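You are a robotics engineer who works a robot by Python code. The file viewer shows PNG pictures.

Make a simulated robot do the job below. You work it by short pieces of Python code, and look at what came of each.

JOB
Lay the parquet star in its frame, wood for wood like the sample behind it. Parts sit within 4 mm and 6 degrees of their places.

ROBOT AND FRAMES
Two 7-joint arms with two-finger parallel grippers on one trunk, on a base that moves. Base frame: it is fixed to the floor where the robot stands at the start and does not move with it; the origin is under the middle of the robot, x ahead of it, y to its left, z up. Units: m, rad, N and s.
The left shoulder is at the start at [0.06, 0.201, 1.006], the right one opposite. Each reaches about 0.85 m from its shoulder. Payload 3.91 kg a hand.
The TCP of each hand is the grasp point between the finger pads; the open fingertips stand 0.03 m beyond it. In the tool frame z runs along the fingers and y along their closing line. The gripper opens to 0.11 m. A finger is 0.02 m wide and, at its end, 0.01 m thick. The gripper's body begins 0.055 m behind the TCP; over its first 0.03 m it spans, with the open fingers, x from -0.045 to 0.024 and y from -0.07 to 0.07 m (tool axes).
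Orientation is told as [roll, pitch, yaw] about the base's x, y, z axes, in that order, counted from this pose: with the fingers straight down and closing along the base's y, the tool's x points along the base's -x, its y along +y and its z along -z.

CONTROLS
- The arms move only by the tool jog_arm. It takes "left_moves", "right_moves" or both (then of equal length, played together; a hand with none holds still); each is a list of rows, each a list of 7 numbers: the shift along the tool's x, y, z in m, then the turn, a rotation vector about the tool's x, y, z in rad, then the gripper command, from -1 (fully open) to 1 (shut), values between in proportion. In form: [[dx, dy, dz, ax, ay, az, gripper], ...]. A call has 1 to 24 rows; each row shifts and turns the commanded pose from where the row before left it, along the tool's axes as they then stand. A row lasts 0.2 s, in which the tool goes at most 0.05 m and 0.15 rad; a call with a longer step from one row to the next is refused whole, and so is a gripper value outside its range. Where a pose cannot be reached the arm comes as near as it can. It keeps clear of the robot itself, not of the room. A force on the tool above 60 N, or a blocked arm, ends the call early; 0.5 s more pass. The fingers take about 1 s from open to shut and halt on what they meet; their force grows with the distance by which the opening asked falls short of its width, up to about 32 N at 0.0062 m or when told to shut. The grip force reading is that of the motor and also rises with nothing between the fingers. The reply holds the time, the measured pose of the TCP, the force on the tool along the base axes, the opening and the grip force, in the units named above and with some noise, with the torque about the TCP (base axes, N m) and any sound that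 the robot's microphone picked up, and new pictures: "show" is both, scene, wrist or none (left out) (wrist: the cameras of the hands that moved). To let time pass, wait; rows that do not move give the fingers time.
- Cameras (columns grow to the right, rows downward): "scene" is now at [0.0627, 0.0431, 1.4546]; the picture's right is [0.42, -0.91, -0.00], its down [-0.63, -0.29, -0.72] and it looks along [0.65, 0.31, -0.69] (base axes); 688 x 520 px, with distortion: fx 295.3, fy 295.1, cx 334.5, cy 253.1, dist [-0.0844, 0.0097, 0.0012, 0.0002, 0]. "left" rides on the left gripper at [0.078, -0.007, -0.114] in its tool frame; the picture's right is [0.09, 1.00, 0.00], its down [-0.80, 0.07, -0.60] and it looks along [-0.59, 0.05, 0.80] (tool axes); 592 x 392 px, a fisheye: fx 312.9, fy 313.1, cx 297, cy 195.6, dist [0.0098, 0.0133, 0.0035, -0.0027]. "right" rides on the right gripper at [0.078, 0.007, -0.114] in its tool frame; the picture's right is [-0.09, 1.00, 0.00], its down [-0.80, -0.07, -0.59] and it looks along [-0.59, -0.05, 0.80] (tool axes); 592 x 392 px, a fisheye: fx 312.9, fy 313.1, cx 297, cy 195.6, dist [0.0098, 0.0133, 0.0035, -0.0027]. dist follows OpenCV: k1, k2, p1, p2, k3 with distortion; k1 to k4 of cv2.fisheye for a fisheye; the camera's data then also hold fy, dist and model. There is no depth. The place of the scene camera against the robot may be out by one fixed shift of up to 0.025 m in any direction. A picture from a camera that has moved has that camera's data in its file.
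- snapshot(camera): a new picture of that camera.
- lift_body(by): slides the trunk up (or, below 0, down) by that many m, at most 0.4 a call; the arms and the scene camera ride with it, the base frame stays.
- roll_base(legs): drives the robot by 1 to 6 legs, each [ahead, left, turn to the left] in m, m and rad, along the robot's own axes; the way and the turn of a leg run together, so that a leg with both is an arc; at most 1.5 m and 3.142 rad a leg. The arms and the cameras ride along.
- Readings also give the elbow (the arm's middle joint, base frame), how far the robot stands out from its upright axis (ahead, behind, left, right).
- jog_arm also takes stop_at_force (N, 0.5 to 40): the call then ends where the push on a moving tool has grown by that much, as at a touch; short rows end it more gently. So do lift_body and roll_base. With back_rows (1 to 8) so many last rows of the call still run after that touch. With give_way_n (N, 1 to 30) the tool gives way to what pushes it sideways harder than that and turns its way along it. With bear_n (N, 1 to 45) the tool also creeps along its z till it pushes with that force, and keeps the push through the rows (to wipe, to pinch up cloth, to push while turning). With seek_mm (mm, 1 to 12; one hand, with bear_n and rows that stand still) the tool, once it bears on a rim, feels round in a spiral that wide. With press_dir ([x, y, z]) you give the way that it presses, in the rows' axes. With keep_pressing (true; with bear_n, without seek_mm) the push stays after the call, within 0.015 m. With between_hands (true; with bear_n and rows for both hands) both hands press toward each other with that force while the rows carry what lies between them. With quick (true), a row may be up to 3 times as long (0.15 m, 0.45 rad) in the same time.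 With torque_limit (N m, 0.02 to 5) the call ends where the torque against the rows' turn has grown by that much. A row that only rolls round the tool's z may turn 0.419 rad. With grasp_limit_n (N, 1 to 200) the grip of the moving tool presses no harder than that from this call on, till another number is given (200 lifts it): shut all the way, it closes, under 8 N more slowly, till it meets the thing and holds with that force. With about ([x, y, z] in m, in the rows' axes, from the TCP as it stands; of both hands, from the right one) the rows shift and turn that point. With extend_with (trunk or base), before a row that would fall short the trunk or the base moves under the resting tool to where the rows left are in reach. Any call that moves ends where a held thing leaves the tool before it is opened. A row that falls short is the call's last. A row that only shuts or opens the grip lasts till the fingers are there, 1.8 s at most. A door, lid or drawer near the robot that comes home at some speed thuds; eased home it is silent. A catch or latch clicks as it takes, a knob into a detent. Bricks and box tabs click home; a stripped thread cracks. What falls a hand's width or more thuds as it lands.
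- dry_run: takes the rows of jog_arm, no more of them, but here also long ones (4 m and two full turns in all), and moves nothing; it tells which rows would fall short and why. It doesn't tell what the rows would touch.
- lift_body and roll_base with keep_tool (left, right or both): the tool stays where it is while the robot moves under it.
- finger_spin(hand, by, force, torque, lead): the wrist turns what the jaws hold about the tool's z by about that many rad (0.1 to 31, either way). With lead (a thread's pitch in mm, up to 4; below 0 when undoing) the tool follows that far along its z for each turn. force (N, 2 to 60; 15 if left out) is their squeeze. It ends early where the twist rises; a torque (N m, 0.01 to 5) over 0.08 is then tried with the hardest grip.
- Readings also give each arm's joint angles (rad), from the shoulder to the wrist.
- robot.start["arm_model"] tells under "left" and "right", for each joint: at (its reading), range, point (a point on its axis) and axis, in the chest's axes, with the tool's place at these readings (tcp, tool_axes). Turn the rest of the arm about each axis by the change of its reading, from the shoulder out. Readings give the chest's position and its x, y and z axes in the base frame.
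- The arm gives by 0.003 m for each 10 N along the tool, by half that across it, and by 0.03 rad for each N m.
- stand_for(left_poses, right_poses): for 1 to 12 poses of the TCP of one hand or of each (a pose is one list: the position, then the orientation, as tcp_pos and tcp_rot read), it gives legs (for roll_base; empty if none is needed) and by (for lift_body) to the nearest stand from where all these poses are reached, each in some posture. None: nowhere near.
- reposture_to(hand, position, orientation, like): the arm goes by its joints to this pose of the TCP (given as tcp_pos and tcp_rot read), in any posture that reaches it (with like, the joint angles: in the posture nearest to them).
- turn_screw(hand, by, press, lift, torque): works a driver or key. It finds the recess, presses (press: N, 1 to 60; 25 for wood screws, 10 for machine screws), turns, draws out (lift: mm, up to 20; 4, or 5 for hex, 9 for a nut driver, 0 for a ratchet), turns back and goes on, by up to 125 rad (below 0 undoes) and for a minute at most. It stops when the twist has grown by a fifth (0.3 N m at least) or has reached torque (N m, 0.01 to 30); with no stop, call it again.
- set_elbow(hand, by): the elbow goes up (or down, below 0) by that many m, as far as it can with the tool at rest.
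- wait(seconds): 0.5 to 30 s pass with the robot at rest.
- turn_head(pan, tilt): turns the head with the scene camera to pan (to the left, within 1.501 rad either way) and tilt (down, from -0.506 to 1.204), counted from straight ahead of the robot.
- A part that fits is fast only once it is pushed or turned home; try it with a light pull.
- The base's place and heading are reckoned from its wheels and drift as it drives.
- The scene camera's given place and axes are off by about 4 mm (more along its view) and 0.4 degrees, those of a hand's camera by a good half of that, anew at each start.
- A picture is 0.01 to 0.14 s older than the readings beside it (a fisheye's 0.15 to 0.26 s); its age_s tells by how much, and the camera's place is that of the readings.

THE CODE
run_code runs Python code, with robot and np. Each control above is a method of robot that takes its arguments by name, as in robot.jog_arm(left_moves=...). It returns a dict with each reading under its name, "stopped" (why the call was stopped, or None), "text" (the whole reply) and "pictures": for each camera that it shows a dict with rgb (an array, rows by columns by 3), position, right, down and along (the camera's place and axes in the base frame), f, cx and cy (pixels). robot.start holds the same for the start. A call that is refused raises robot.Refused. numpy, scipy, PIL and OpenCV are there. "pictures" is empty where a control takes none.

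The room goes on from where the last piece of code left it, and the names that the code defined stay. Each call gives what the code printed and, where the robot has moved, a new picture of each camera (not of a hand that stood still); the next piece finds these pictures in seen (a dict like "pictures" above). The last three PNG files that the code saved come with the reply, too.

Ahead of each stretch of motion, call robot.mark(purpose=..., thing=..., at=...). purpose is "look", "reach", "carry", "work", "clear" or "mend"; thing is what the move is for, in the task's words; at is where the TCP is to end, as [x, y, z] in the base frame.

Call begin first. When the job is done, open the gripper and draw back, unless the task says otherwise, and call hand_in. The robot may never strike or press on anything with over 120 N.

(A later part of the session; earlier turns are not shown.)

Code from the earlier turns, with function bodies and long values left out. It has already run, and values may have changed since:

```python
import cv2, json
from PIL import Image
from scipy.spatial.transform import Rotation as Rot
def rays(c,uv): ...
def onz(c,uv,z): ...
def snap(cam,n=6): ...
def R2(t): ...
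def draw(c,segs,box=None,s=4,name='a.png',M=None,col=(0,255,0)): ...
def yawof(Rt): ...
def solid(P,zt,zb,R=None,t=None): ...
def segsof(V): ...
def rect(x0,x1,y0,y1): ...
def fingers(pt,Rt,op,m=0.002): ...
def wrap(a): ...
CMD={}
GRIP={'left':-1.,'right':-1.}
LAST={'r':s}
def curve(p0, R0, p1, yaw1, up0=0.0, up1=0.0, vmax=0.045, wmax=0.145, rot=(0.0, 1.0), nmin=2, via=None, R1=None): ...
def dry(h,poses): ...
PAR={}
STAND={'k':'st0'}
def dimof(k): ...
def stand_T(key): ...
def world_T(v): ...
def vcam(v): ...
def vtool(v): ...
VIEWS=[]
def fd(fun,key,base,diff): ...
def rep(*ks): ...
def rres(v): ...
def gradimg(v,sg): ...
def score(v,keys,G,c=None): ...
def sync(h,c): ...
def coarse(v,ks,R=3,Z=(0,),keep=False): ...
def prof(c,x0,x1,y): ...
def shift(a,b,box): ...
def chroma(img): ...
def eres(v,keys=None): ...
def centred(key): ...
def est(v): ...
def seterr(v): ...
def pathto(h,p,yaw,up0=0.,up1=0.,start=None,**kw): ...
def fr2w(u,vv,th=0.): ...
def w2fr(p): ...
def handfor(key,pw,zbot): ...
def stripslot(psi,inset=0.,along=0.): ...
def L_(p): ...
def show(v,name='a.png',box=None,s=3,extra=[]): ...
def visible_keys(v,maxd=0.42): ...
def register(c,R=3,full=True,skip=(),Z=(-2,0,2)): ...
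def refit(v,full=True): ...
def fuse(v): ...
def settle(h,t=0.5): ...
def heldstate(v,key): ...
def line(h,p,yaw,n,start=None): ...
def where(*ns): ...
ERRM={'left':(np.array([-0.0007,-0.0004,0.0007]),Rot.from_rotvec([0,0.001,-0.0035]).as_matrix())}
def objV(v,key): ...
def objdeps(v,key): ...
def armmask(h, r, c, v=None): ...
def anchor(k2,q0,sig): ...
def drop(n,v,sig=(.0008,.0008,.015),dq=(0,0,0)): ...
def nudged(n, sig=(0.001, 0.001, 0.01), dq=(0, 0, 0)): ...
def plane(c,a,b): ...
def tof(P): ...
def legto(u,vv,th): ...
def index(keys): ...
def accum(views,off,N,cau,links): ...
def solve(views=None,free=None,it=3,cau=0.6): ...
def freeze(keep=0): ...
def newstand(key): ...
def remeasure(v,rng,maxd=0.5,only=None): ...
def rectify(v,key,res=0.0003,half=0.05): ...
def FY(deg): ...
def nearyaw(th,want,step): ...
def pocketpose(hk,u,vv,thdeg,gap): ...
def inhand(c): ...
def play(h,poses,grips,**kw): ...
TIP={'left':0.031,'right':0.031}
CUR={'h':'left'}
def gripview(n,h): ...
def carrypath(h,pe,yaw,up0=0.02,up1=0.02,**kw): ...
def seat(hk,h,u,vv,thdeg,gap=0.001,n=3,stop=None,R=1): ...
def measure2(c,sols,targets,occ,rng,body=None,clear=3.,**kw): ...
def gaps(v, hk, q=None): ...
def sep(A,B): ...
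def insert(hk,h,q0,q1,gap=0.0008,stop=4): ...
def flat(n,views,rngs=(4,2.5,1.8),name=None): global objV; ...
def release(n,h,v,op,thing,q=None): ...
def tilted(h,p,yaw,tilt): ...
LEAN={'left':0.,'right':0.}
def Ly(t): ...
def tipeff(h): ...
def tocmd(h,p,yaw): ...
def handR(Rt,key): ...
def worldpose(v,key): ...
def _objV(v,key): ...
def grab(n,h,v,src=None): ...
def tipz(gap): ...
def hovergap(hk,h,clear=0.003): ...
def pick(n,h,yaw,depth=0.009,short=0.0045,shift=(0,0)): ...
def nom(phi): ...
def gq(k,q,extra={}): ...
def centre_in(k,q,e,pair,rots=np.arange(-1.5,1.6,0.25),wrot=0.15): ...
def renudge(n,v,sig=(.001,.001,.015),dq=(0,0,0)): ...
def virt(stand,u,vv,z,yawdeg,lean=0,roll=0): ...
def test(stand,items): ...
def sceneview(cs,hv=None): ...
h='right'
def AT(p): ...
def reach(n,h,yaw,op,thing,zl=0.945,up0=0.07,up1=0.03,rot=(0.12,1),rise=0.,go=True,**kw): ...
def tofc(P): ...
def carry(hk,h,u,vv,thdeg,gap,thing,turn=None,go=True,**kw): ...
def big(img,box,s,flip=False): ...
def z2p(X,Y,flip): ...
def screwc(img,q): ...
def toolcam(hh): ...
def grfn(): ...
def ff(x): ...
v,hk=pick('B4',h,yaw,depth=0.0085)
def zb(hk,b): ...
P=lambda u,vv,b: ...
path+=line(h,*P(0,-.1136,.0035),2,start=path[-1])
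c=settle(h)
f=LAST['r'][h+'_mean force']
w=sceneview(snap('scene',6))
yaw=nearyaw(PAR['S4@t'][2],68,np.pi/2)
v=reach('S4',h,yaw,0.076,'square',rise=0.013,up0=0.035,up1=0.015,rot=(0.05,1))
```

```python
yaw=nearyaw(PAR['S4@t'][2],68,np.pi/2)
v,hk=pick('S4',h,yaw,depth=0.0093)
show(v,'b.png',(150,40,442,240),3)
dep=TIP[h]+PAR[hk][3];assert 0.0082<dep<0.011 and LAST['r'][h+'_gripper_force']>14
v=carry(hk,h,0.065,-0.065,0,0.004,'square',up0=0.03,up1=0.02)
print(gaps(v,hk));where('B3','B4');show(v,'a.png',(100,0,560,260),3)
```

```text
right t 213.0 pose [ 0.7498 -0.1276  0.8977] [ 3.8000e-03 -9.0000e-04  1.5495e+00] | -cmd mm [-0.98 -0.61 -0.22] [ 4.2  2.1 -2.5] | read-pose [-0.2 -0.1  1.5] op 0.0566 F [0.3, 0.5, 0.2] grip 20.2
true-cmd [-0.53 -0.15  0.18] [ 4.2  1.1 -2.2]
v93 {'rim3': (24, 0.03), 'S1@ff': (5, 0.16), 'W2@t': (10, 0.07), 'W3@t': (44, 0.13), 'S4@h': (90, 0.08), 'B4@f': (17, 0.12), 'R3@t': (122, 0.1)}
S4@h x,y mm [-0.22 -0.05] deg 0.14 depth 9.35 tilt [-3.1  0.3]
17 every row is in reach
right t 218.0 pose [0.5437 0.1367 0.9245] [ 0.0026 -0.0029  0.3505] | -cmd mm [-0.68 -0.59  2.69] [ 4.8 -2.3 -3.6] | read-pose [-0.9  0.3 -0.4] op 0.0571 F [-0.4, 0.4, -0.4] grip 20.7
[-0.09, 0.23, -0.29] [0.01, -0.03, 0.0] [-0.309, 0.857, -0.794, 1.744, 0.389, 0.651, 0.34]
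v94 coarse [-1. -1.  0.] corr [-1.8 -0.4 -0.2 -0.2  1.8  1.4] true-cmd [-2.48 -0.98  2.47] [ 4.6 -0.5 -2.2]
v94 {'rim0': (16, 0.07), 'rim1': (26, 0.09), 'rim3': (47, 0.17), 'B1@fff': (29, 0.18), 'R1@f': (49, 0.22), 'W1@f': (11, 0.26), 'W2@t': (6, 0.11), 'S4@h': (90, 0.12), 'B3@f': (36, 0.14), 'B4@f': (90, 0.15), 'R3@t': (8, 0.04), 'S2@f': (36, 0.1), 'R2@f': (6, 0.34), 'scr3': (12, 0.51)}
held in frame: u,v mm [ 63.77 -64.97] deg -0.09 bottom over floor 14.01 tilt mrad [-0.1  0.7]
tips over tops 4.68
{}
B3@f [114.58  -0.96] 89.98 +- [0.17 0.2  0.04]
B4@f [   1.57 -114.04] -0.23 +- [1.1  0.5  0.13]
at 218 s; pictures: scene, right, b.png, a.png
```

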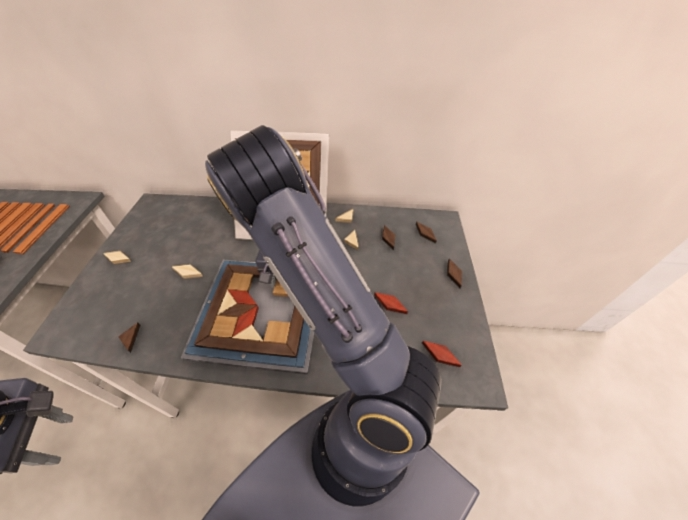

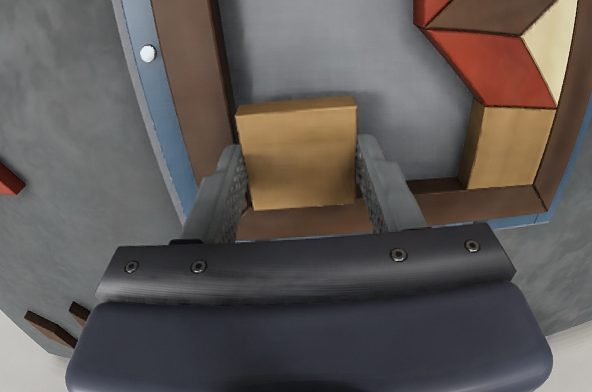

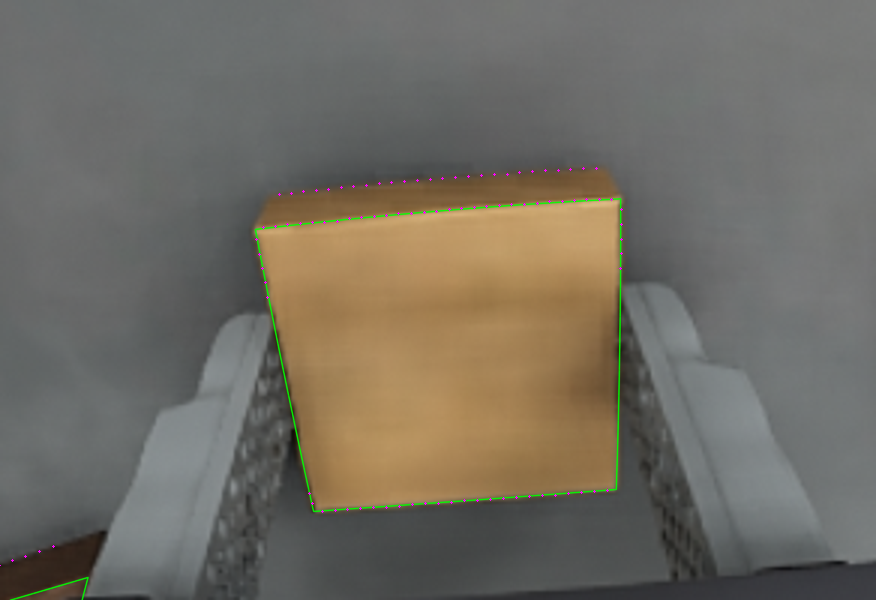

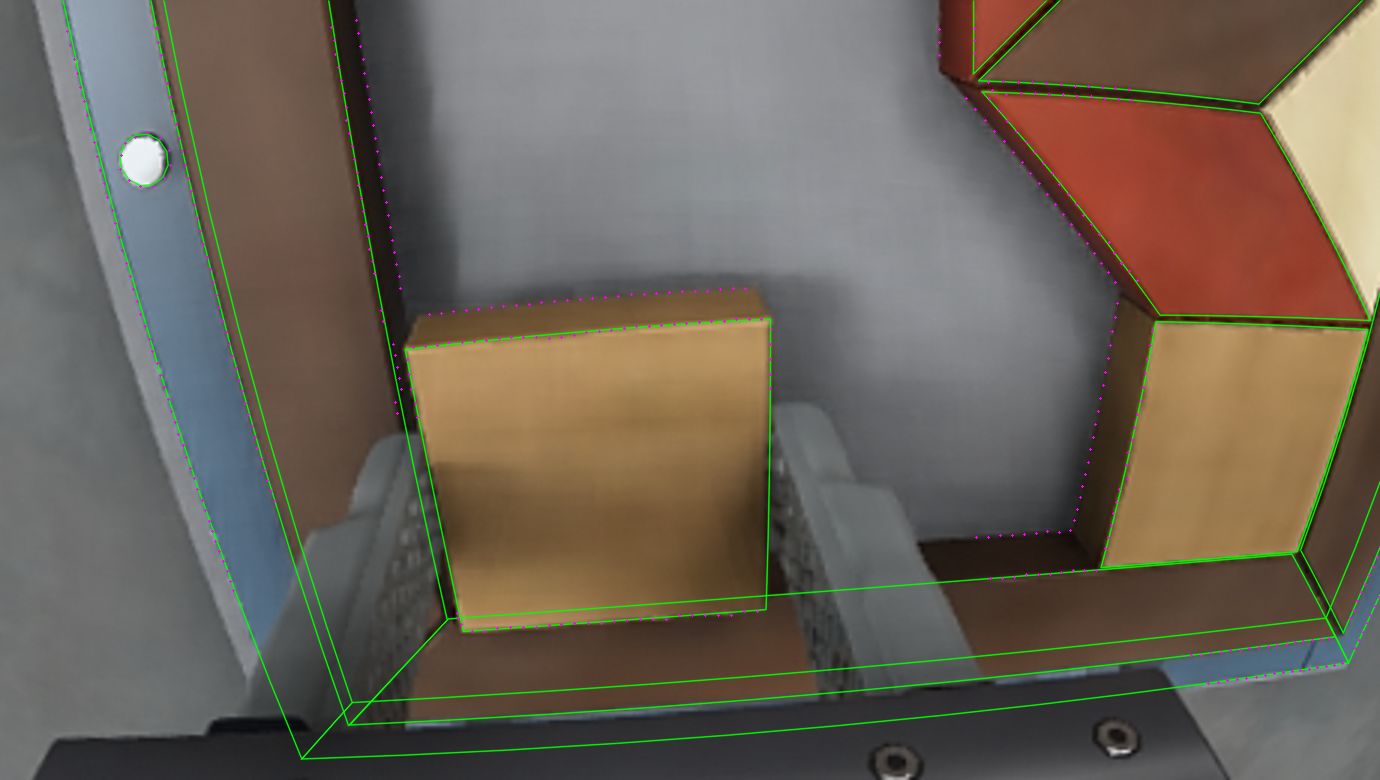

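```python
print(gaps(v,hk,(0.0709,-0.0708,0)))
v=seat(hk,h,0.0709,-0.0708,0,gap=0.0015,n=3,stop=4)
print(gaps(v,hk));where('B3','B4');show(v,'a.png',(100,0,560,260),3)
```

```text
{'B3': 0.49, 'B4': 0.26}
right t 219.4 pose [0.5507 0.1348 0.9209] [-0.0062 -0.0008  0.3541] | -cmd mm [-2.33  0.38  2.27] [-1.6 -2.8 -1.5] | read-pose [ 0.9 -1.7 -0.1] op 0.0571 F [-2.3, -0.5, -0.7] grip 20.1
F u,v,z [-1.61  0.69] -0.95 [0.02, 0.08, 0.07]
v95 coarse [-1.  1.  0.] corr [-0.1 -0.9  0.2  0.3  1.5 -0.8] true-cmd [-2.41 -0.5   2.5 ] [-1.3 -1.3 -2.2]
v95 {'rim0': (19, 0.14), 'rim1': (18, 0.12), 'rim3': (45, 0.11), 'B1@fff': (19, 0.12), 'R1@f': (41, 0.21), 'W2@t': (8, 0.06), 'S4@h': (89, 0.12), 'B3@f': (54, 0.14), 'B4@f': (84, 0.14), 'R3@t': (6, 0.06), 'S2@f': (39, 0.1), 'scr3': (12, 0.35)}
held in frame: u,v mm [ 71.02 -70.41] deg -0.01 bottom over floor 10.88 tilt mrad [1.5 9. ]
tips over tops 1.57
{'B3': 0.37, 'B4': 0.68}
B3@f [114.58  -0.96] 89.97 +- [0.17 0.2  0.04]
B4@f [   1.59 -114.06] -0.25 +- [1.09 0.5  0.11]
at 219 s; pictures: scene, right, a.png
```

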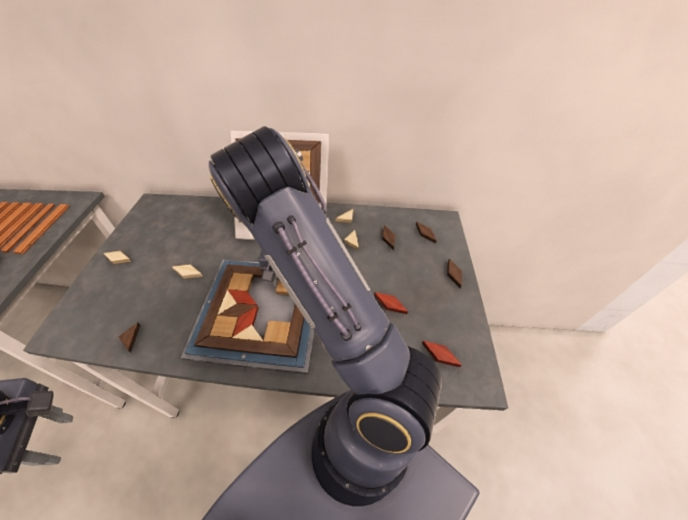

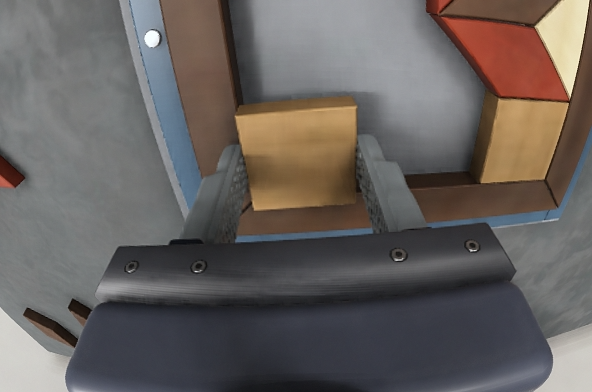

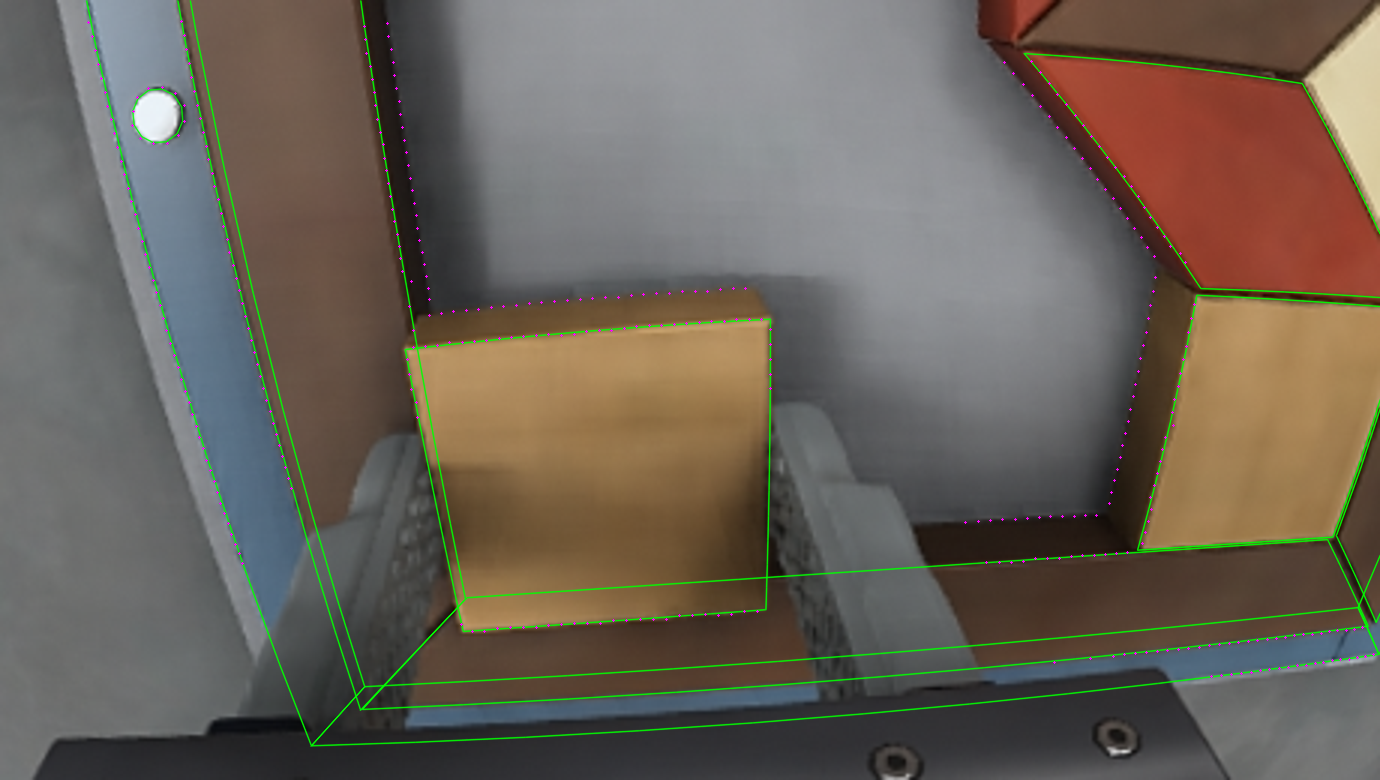

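```python
q=(0.0705,-0.0702,0)
r=play(h,line(h,*pocketpose(hk,*q,0.0010),1)*1,GRIP[h])
v=release('S4',h,v,0.068,'square',q=q)
flat('S4',[v]);show(v,'a.png',(100,0,560,260),3)
```

```text
right t 221.1 pose [0.552  0.1336 0.9212] [0.0034 0.0021 0.3517] | -cmd mm [-0.53 -0.68  3.15] [ 0.5  2.5 -4. ] | read-pose [ 0.1  0.5 -1.3] op 0.0675 F [0.2, -0.2, 0.4] grip 0.0
v96 {'rim0': (20, 0.08), 'rim1': (18, 0.14), 'rim3': (42, 0.15), 'B1@fff': (19, 0.11), 'R1@f': (41, 0.21), 'W2@t': (7, 0.09), 'S4@f': (74, 0.09), 'B3@f': (58, 0.14), 'B4@f': (85, 0.31), 'R3@t': (5, 0.2), 'S2@f': (39, 0.12), 'scr3': (12, 0.48)}
S4@f [ 70.63 -70.63] -0.02 +- [0.2  0.21 0.24]
S4 shift [ 0.   0.  -0.5 -0.  -1.9 -2.1] +- [ 1.5  0.7  7.3  4.7 26.1 14.8] corner heights [-0.  -0.1 -0.   0.1]
at 221 s; pictures: scene, right, a.png
```

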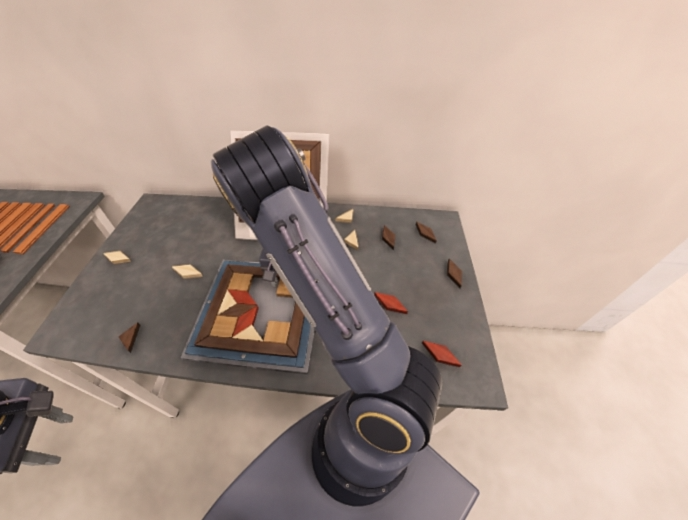

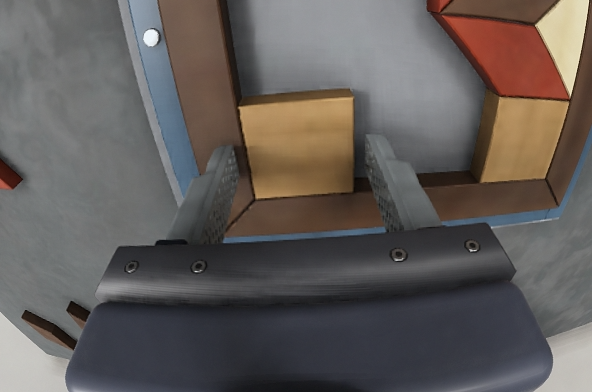

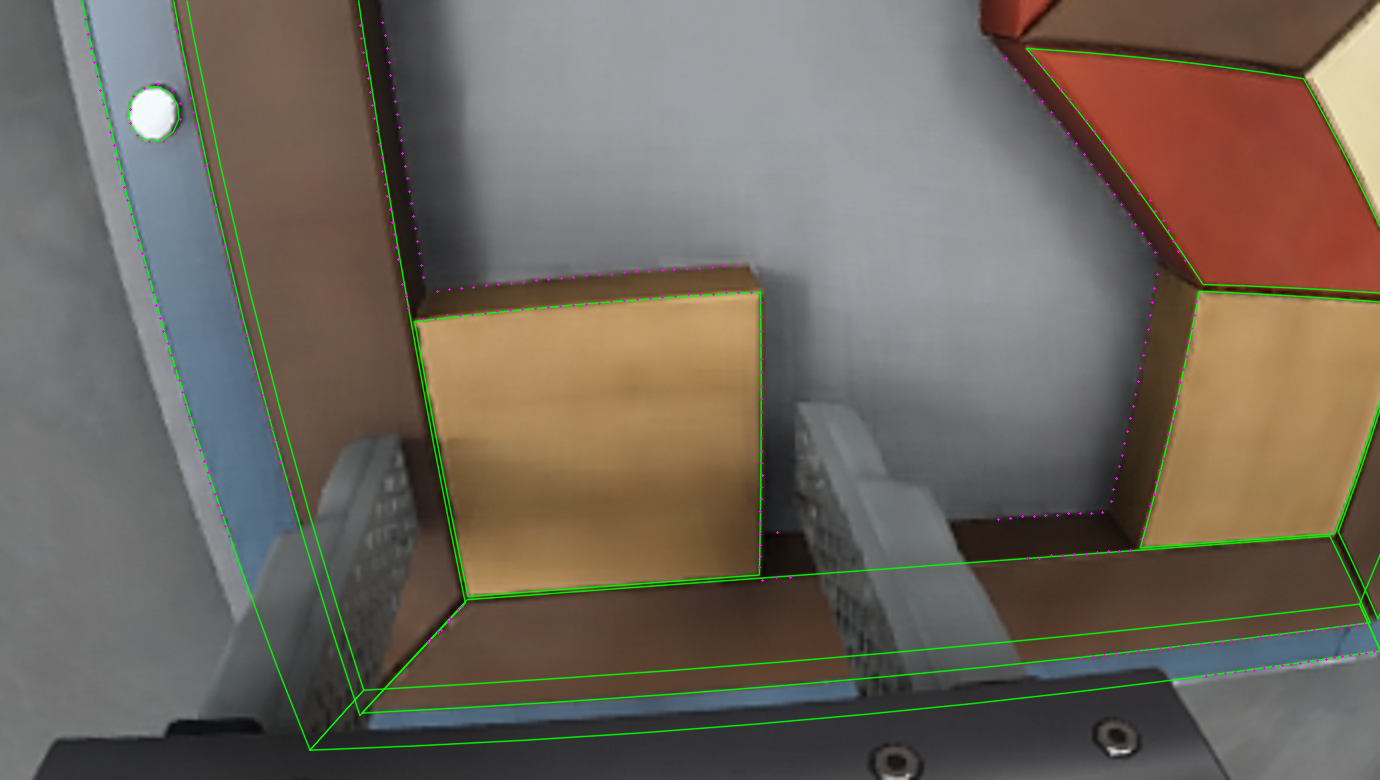

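```python
sv=[w for w in VIEWS if w['h']=='scene'];print([(w['id'],w['st'],w['camkey']) for w in sv])
def fP(u,vv,hh): return np.r_[fr2w(u/1e3,vv/1e3)[:2],PAR['z'][0]+hh/1e3]
BD=[fP(260,151,0),fP(260,-151,0),fP(429,-151,299),fP(429,151,299)]
segs=[(BD[i],BD[(i+1)%4]) for i in range(4)]
V_={w['id']:w for w in VIEWS}
ims=[]
for w,box,s in ((V_['v84'],(215,115,375,265),5),(V_['v86'],(470,160,592,340),4),(V_['v83'],(528,220,688,470),3)):
    im=draw(vcam(w),segs,box,s,None,[]);ims.append(np.pad(im,((0,760-im.shape[0]),(0,0),(0,0))))
Image.fromarray(np.hstack(ims)).save('a.png')
```

```text
[('v2', 'st0', 'cam_scene0'), ('v3', 'st0', 'cam_scene0'), ('v16', 'st0', 'cam_scene0'), ('v18', 'st0', 'cam_scene0'), ('v20', 'st0', 'cam_scene0'), ('v22', 'st0', 'cam_scene0'), ('v24', 'st0', 'cam_scene0'), ('v26', 'st0', 'cam_scene0'), ('v29', 'st0', 'cam_scene0'), ('v31', 'st0', 'cam_scene0'), ('v33', 'st0', 'cam_scene0'), ('v34', 'st1', 'cam_scene0'), ('v40', 'st1', 'cam_scene0'), ('v83', 'st2', 'cam_scene0'), ('v84', 'st2', 'cam_scene1'), ('v91', 'st2', 'cam_scene1')]
at 221 s; pictures: a.png
```

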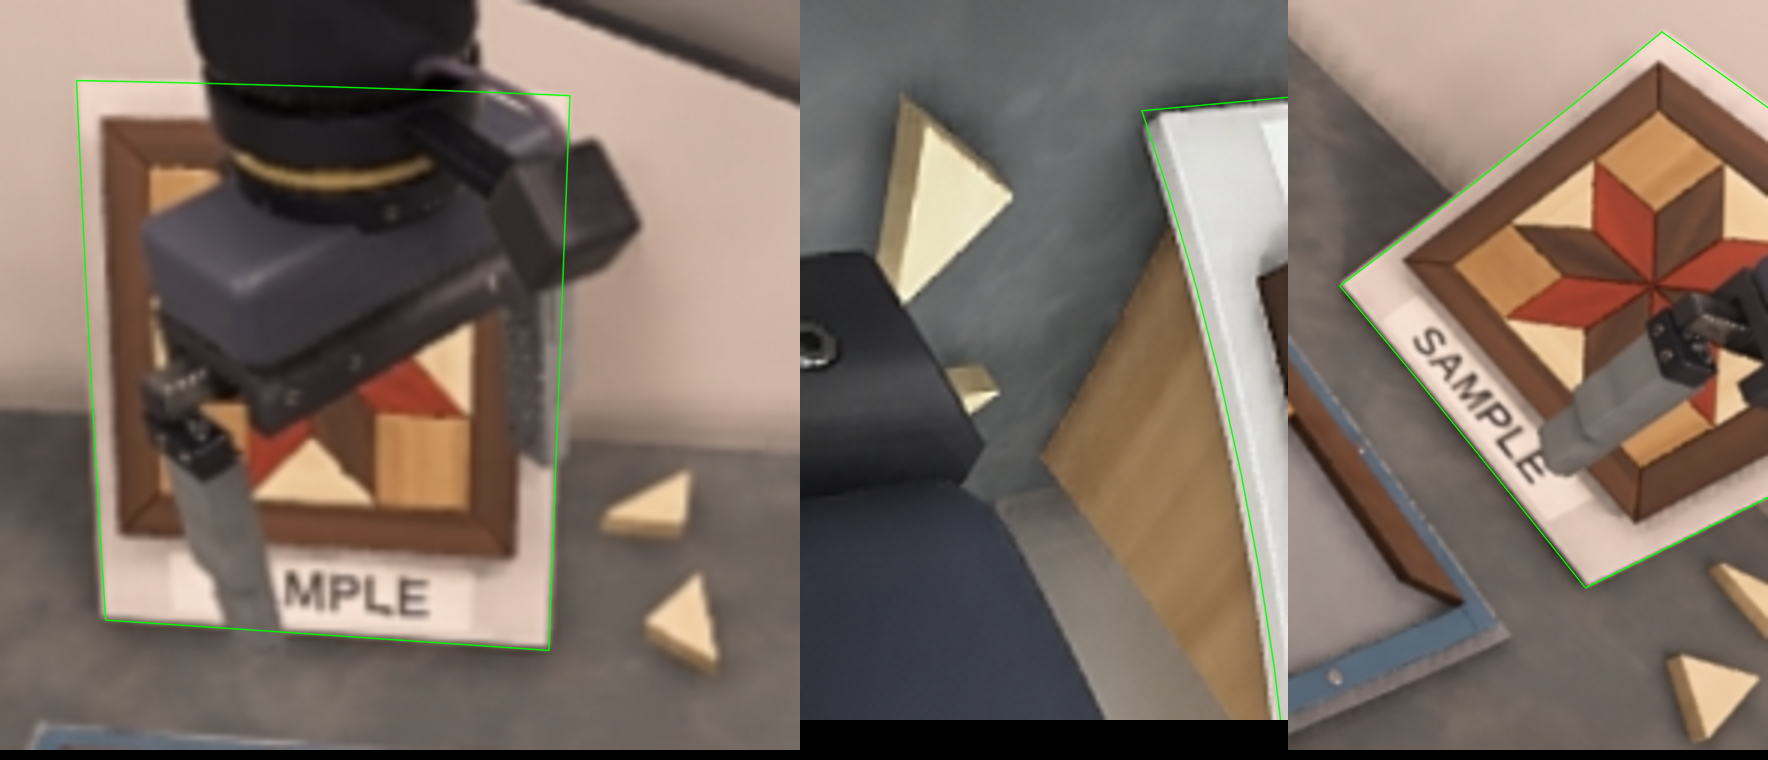

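```python
c86=vcam(V_['v86']);print('prop',tof(onz(c86,[(530.7,274.2),(562.5,217.5)],PAR['z'][0])))
tc=toolcam('right')
def onx(c,q,x):
    d=rays(c,q);t=(x-c['position'][0])/d[:,0];return c['position']+d*t[:,None]
print(np.round(onx(tc,[(117,247),(492,223),(95,296),(516,272),(68,370),(553,360),(100,305),(512,283)],0.0245)*1e3,1))
w=V_['v84'];cw=vcam(w);pt,Rt=vtool(V_['v85'])
def ring(z,r,n=16,ax=2,c0=(0,0,0)):
    a=np.linspace(0,2*np.pi,n+1);P=np.c_[r*np.cos(a),r*np.sin(a),np.full(n+1,z)];P=pt+P@Rt.T;return [(P[i],P[i+1]) for i in range(n)]
segs=segsof(solid(rect(-0.045,0.024,-0.058,0.058),-0.105,-0.055,Rt,pt))+ring(-.12,.035)+ring(-.15,.035)
for V in fingers(pt,Rt,0.11,0): segs+=segsof(V)
# wrist joint axis
am=robot.start['arm_model']['right'];q=[-0.241,-0.099,-0.056,1.662,-0.351,1.644,0.169]
def FK(q,am=am):
    R=np.eye(3);t=np.zeros(3);pts=[];axs=[]
    for i in range(7):
        p=R@am['point'][i]+t;a=R@am['axis'][i];a=a/np.linalg.norm(a);pts.append(p);axs.append(a)
        Q=Rot.from_rotvec(a*(q[i]-am['at'][i])).as_matrix();R=Q@R;t=Q@(t-p)+p
    return np.array(pts),np.array(axs),R@am['tcp']+t,R@np.array(am['tool_axes']).T
def chestT():
    r=LAST['r'];Rs,ts=stand_T(STAND['k']);return Rs@np.array(r['chest axes']).T,Rs@r['chest position']+ts
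Rc,tc_=chestT();pts,axs,tp,TR=FK(q);pts=pts@Rc.T+tc_;axs=axs@Rc.T;print((Rc@tp+tc_-pt)*1e3)
def cyl(p,a,r,l0,l1,n=16):
    e1=np.cross(a,[0.3,0.1,1]);e1/=np.linalg.norm(e1);e2=np.cross(a,e1);t=np.linspace(0,2*np.pi,n+1);o=[]
    for l in (l0,l1):
        P=p+a*l+r*(np.cos(t)[:,None]*e1+np.sin(t)[:,None]*e2);o+=[(P[i],P[i+1]) for i in range(n)]
    return o
segs+=cyl(pts[5],axs[5],.032,-.045,.045)+cyl(pts[5],axs[4],.04,-.08,-.2)
draw(cw,segs,(215,10,520,250),5,'a.png',[]);
```

```text
prop [[ 452. -102.   -0.]
 [ 320. -102.   -0.]]
[[  24.5  -53.6  -58.1]
 [  24.5   55.5  -58.2]
 [  24.5  -52.7  -76.4]
 [  24.5   53.8  -76.2]
 [  24.5  -51.1  -97.8]
 [  24.5   51.9 -100.2]
 [  24.5  -49.6  -79. ]
 [  24.5   51.   -79.1]]
[ 0.01171951  0.05333182 -1.12635055]
at 221 s; pictures: a.png
```

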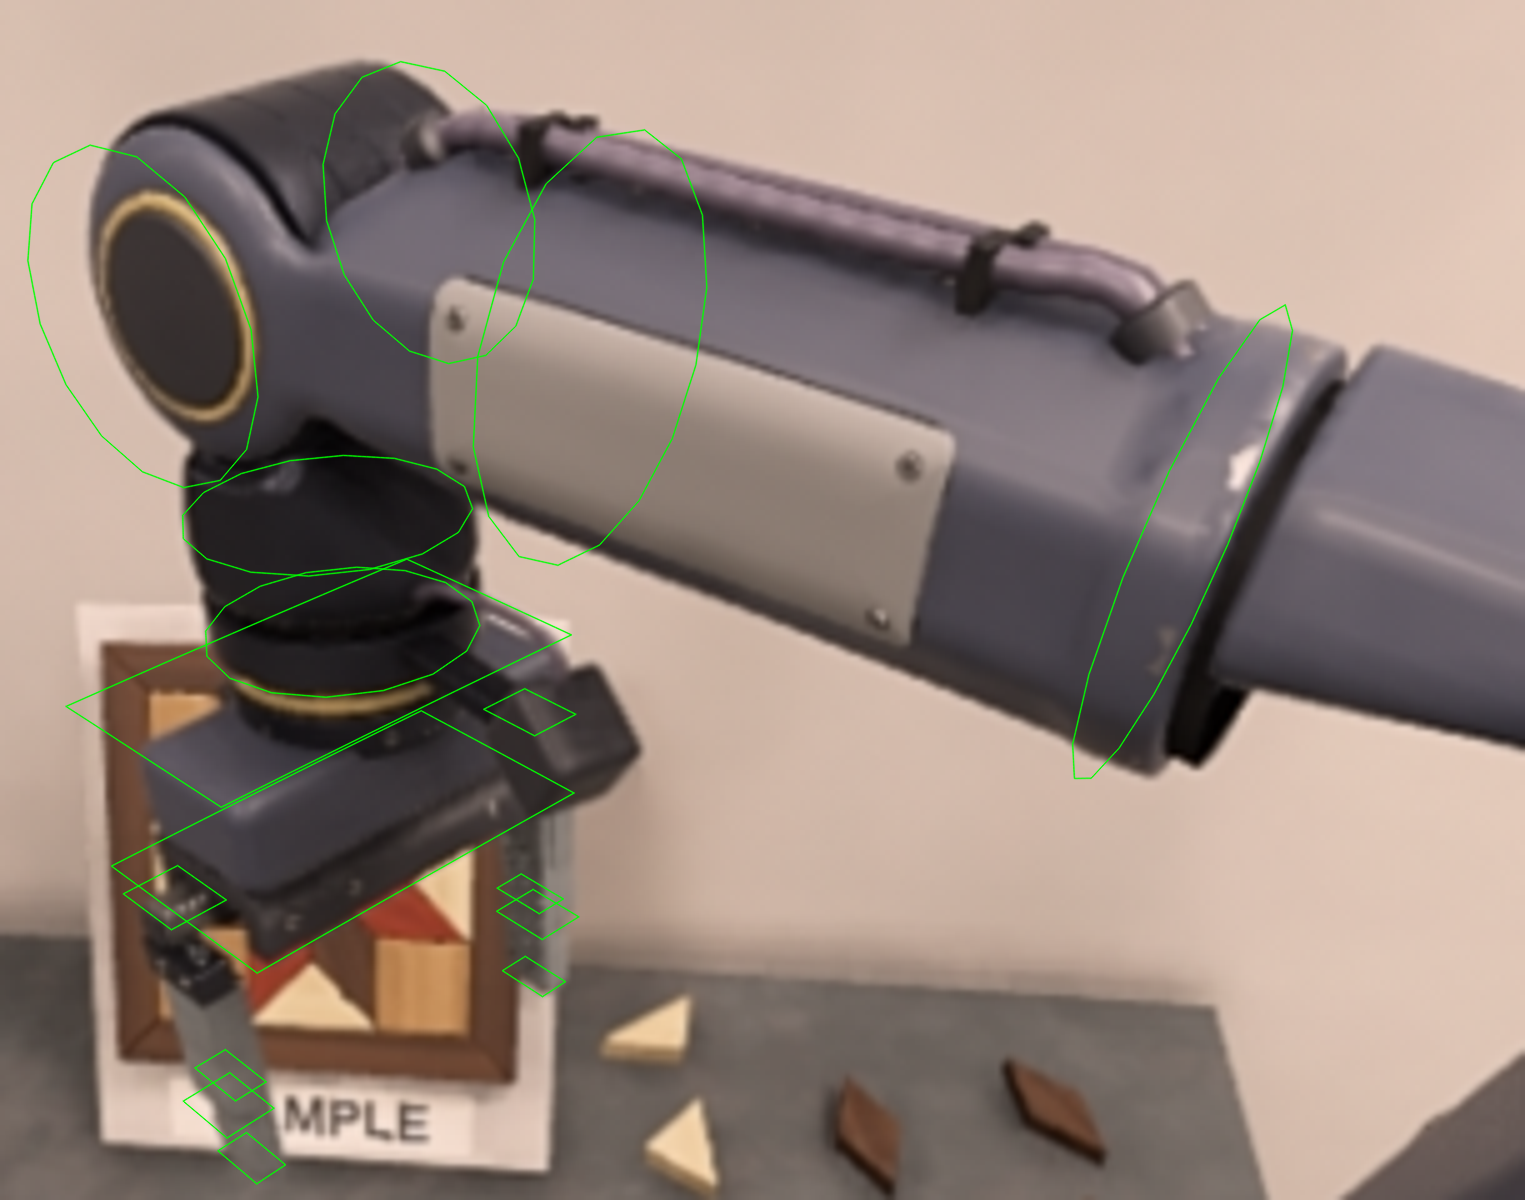

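```python
from scipy.spatial import cKDTree
def grid(a,b,c,st=3):
    G=np.stack(np.meshgrid(*[np.linspace(x[0],x[1],max(2,int(abs(x[1]-x[0])/st)+1)) for x in (a,b,c)],indexing='ij'),-1).reshape(-1,3);return G
e_s=np.array([169,0,299.]);Ls=np.linalg.norm(e_s);e_s/=Ls;e_n=np.array([-e_s[2],0,e_s[0]])
G1=grid((0,Ls),(-151,151),(-9,2));G2=grid((55,325),(-130,130),(0,17))
OB=np.array([260,0,0])+np.vstack([G1,G2])[:,[0]]*e_s+np.vstack([G1,G2])[:,[1]]*[0,1,0]+np.vstack([G1,G2])[:,[2]]*e_n
G3=grid((270,455),(-103,-103),(0,290));OB=np.vstack([OB,G3[G3[:,2]<(G3[:,0]-265)*1.77]])
TREE=cKDTree(OB)
def toF(P): 
    P=np.atleast_2d(P);f=PAR['frame'];return np.c_[(P[:,:2]-f[:2])@R2(f[2]),P[:,2]-PAR['z'][0]]*1e3
HB=np.vstack([grid((-45,24),(-58,58),(-105,-55),6),grid((24,102),(-25,25),(-142,-88),6),grid((-11,11),(-48,48),(-55,30),6)])/1e3
def clear(pose):
    Rs,ts=stand_T(STAND['k']);p=Rs@pose[0]+ts;R=Rs@pose[1];Rc,tc_=chestT();sh=Rc@[.06,-.201,0]+tc_
    B=toF(p+HB@R.T);d1=TREE.query(B)[0].min();wr=p+R@[0,0,-.205]
    d2=TREE.query(toF(p+np.linspace(-.205,-.105,20)[:,None]*R[:,2]))[0].min()-38
    e=(sh-wr)*[1,1,0];e/=np.linalg.norm(e);d3=TREE.query(toF(wr+np.linspace(0,.25,40)[:,None]*e))[0].min()-48
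    return np.round([d1,d2,d3,472-max(B[:,0].max(),toF(wr)[0,0]+48)])
h='right';LEAN[h]=0.
yaw=nearyaw(PAR['T4@t'][2],11,np.pi)
path=reach('T4',h,yaw,0.056,'triangle',up0=0.04,up1=0.015,go=False)
print(np.array([clear(p) for p in path]).T)
print('down',clear(tocmd(h,[*PAR['T4@t'][:2],0.898],yaw)))
def rolled(h,p,yaw,roll):
    pc,Rc=tocmd(h,p,yaw);return pc,Rc@Rot.from_rotvec([roll,0,0]).as_matrix()
y3=nearyaw(PAR['T3@t'][2],133,np.pi)
for ro in (0,3,4,5,6):
    for z in (0.945,0.898):
        ps=rolled(h,[*PAR['T3@t'][:2],z],y3,np.radians(ro));p0,R0=CMD[h]
        pa=curve(p0,R0,ps[0],yawof(R0)[2]+wrap(yawof(ps[1])[2]-yawof(R0)[2]),0.05,0.03,R1=yawof(ps[1])[:2]);print(ro,z,clear(ps),dry(h,pa)['text'][:170])
```

```text
8 every row is in reach
[[  77.  107.  140.  173.  205.  238.  271.  283.]
 [ -73.  -97. -122. -148. -173. -198. -224. -233.]
 [  76.   90.   94.   95.   96.   95.   92.   82.]]
[[168. 148. 121.  90.  61.  37.  29.  23.]
 [194. 174. 147. 120.  98.  83.  74.  70.]
 [233. 213. 186. 159. 135. 116. 104.  96.]
 [347. 317. 284. 249. 215. 180. 146. 133.]]
down [ 17.  57.  78. 133.]
0 0.945 [13. 28. 22. -7.] right hand would fall short: row 17 (row 17: joint 4 at its end (1 is at the shoulder); short by 0.021 m and 0.122 rad; no clear posture reaches the last pose from here; 
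0 0.898 [30. 28. 18. -7.] right hand would fall short: row 17 (row 17: joint 4 at its end (1 is at the shoulder); short by 0.023 m and 0.14 rad; no clear posture reaches the last pose from here; i
3 0.945 [12. 32. 32. -4.] right hand would fall short: row 17 (row 17: joint 4 at its end (1 is at the shoulder); short by 0.009 m and 0.052 rad; no clear posture reaches the last pose from here; 
3 0.898 [29. 34. 26. -4.] right hand would fall short: row 17 (row 17: joint 4 at its end (1 is at the shoulder); short by 0.009 m and 0.052 rad; no clear posture reaches the last pose from here; 
4 0.945 [12. 34. 35. -3.] right hand would fall short: row 17 (row 17: joint 4 at its end (1 is at the shoulder); short by 0.005 m and 0.017 rad; no clear posture reaches the last pose from here; 
4 0.898 [29. 36. 28. -3.] right hand would fall short: row 17 (row 17: joint 4 at its end (1 is at the shoulder); short by 0.005 m and 0.017 rad; no clear posture reaches the last pose from here; 
5 0.945 [11. 35. 38. -2.] every row is in reach
5 0.898 [29. 37. 31. -2.] right hand would fall short: row 18 (row 18: joint 4 at its end (1 is at the shoulder); short by 0.012 m and 0.07 rad; no clear posture reaches the last pose from here; i
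6 0.945 [11. 36. 41. -1.] every row is in reach
6 0.898 [29. 39. 34. -1.] every row is in reach
at 221 s; pictures: scene
```

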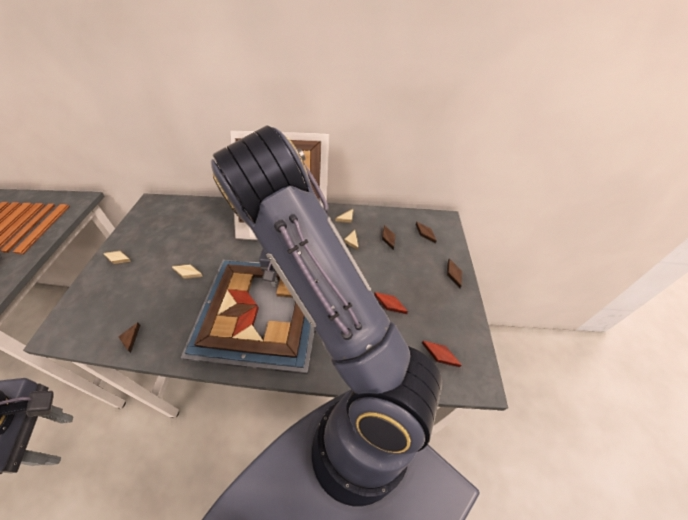

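```python
freeze(2)
v=reach('T4',h,yaw,0.056,'triangle',up0=0.04,up1=0.015)
where('T4','T3');show(v,'a.png',(100,0,560,260),3)
```

```text
8 every row is in reach
right t 224.2 pose [0.8064 0.0563 0.9464] [ 0.0023 -0.0046  0.5489] | -cmd mm [0.11 1.68 2.67] [ 5.6 -3.  -2. ] | read-pose [-0.7 -0.1 -0.9] op 0.0556 F [-0.6, 0.1, 0.8] grip 0.0
[0.375, 0.901, -0.698, 1.068, 0.332, 1.051, -0.215]
v97 coarse [1. 0. 0.] corr [ 0.2  0.2 -0.2  0.7  1.5 -0.3] true-cmd [0.26 1.91 2.45] [ 6.3 -1.5 -2.4]
v97 {'T3@t': (17, 0.2), 'T4@t': (83, 0.25), 'W2@t': (89, 0.25), 'W3@t': (46, 0.23)}
T4@t [ 281.55 -233.58] 11.07 +- [0.27 0.26 0.18]
T3@t [ 389.47 -217.27] 132.92 +- [0.36 0.32 0.4 ]
at 224 s; pictures: scene, right, a.png
```

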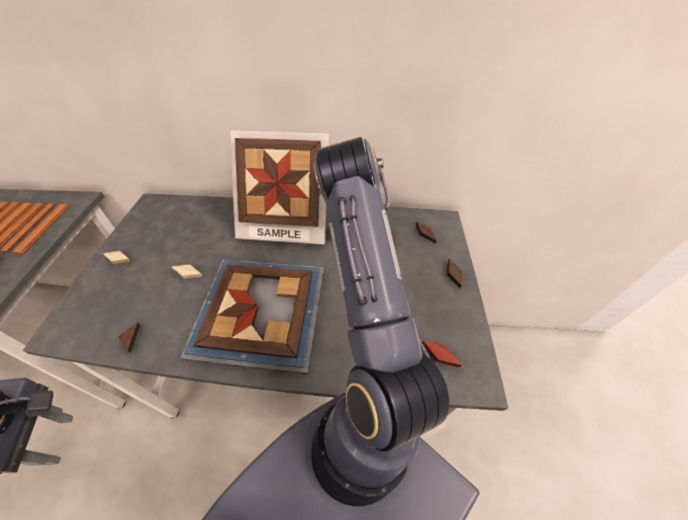

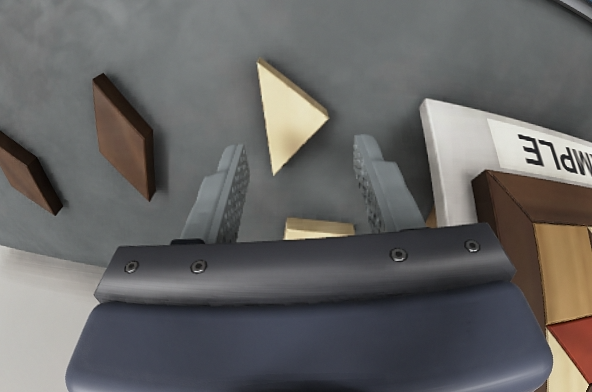

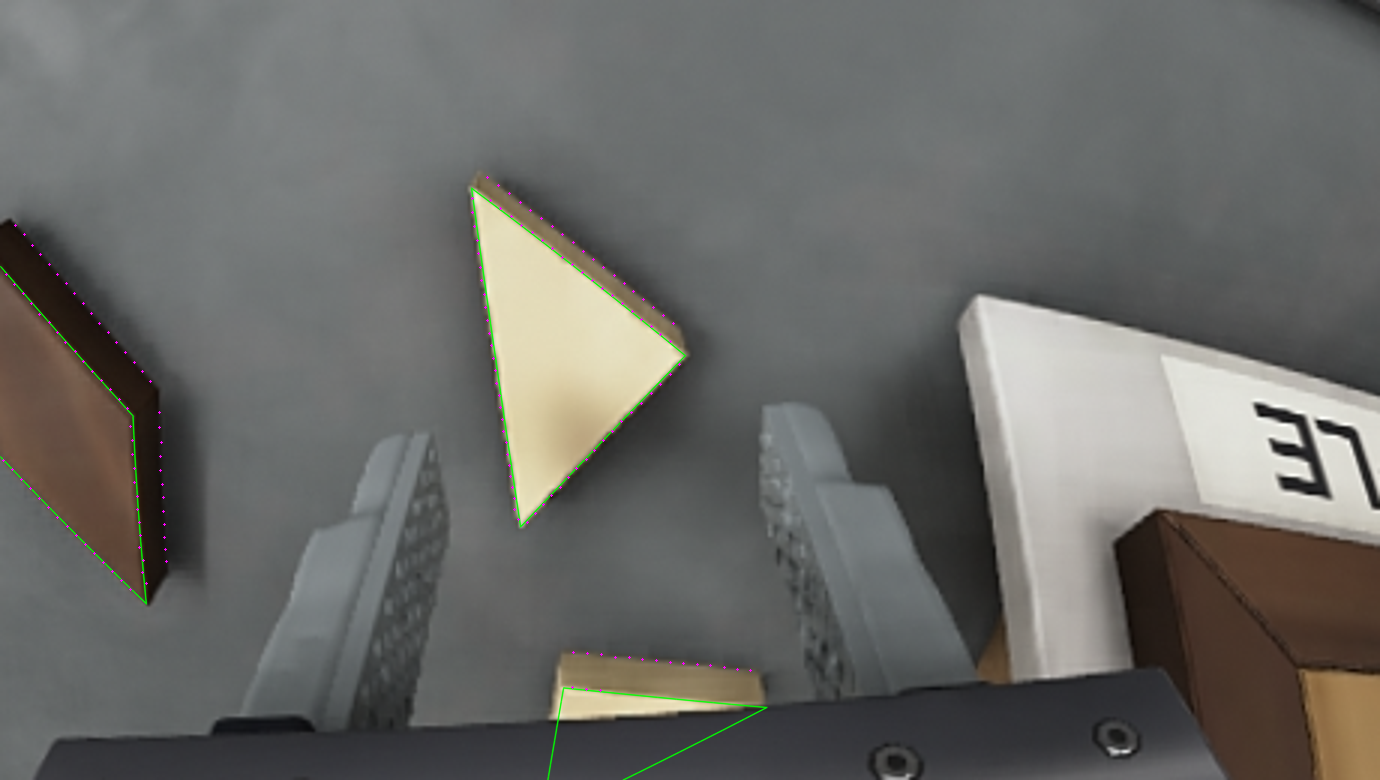

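```python
vT4=v
yaw=nearyaw(PAR['T4@t'][2],11,np.pi)
v,hk=pick('T4',h,yaw,depth=0.009)
show(v,'b.png',(150,40,442,240),3)
dep=TIP[h]+PAR[hk][3];assert 0.0080<dep<0.011 and LAST['r'][h+'_gripper_force']>13
path=carry(hk,h,0,-0.076,0,hovergap(hk,h,0.004),'triangle',up0=0.02,up1=0.015,go=False)
cl_=np.array([clear(p) for p in path]);print(cl_.min(0));assert cl_.min()>12
v=carry(hk,h,0,-0.076,0,hovergap(hk,h,0.004),'triangle',up0=0.02,up1=0.015)
print(gaps(v,hk));where('S1','S4','B4');show(v,'a.png',(100,0,560,260),3)
```

```text
right t 226.4 pose [0.805  0.051  0.8992] [-0.0055  0.0038  0.5493] | -cmd mm [ 0.67 -0.9   3.1 ] [-0.9 -0.6 -1.2] | read-pose [-1.1  0.9 -1.6] op 0.0393 F [0.3, 0.3, 0.9] grip 18.8
true-cmd [ 0.37 -0.6   2.7 ] [-0.6 -0.6 -1.3]
v98 {'T4@h': (77, 0.15), 'W2@t': (102, 0.31), 'W3@t': (24, 0.19)}
T4@h x,y mm [ 0.81 -0.2 ] deg -0.05 depth 8.64 tilt [ 5.5 -4.1]
17 every row is in reach
[[ 281.  281.  281.  273.  244.  215.  186.  157.  128.   99.   70.   41.
    11.    1.    1.    1.    1.]
 [-235. -235. -235. -231. -214. -198. -181. -165. -148. -132. -115.  -98.
   -82.  -76.  -76.  -76.  -76.]
 [  39.   48.   61.   73.   80.   84.   88.   91.   94.   96.   98.  100.
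    99.   91.   79.   71.   67.]]
[ 18.  60.  82. 136.]
17 every row is in reach
right t 230.8 pose [0.4857 0.104  0.9312] [-0.0027  0.0013  0.3546] | -cmd mm [-0.7 -0.3  2.9] [-1.6 -0.4 -2.5] | read-pose [-1.3 -0.1 -1.8] op 0.0393 F [-0.5, 0.4, -0.5] grip 19.0
[-0.16, -0.43, -0.46] [-0.01, 0.01, -0.01] [-0.456, 0.784, -0.808, 1.963, 0.379, 0.543, 0.405]
v99 coarse [0. 0. 0.] corr [-1.5 -0.1 -1.2  2.9  0.6  1.4] true-cmd [-2.15 -0.4   1.69] [ 1.4  0.2 -1.1]
v99 {'rim0': (2, 0.19), 'rim1': (40, 0.14), 'rim3': (43, 0.19), 'xD2@t': (2, 0.12), 'S1@ff': (41, 0.14), 'B1@fff': (43, 0.04), 'R1@f': (11, 0.07), 'T1@fff': (19, 0.07), 'T4@h': (63, 0.23), 'S4@f': (16, 0.23), 'B3@f': (1, 0.03), 'B4@f': (34, 0.33), 'R3@t': (39, 0.08), 'S2@f': (13, 0.08), 'S3@ff': (16, 0.06), 'R2@f': (58, 0.16), 'scr3': (12, 0.23)}
held in frame: u,v mm [ -0.55 -75.5 ] deg -0.03 bottom over floor 19.3 tilt mrad [-2.6 -5.6]
tips over tops 10.64
{'S1': 1.62, 'S4': 2.63, 'B4': 4.17}
S1@ff [-70.85 -69.55] -179.97 +- [0.18 0.18 0.16]
S4@f [ 70.73 -70.63] -0.02 +- [0.19 0.2  0.24]
B4@f [   2.04 -114.29] -0.08 +- [0.34 0.21 0.08]
at 231 s; pictures: scene, right, b.png, a.png
```

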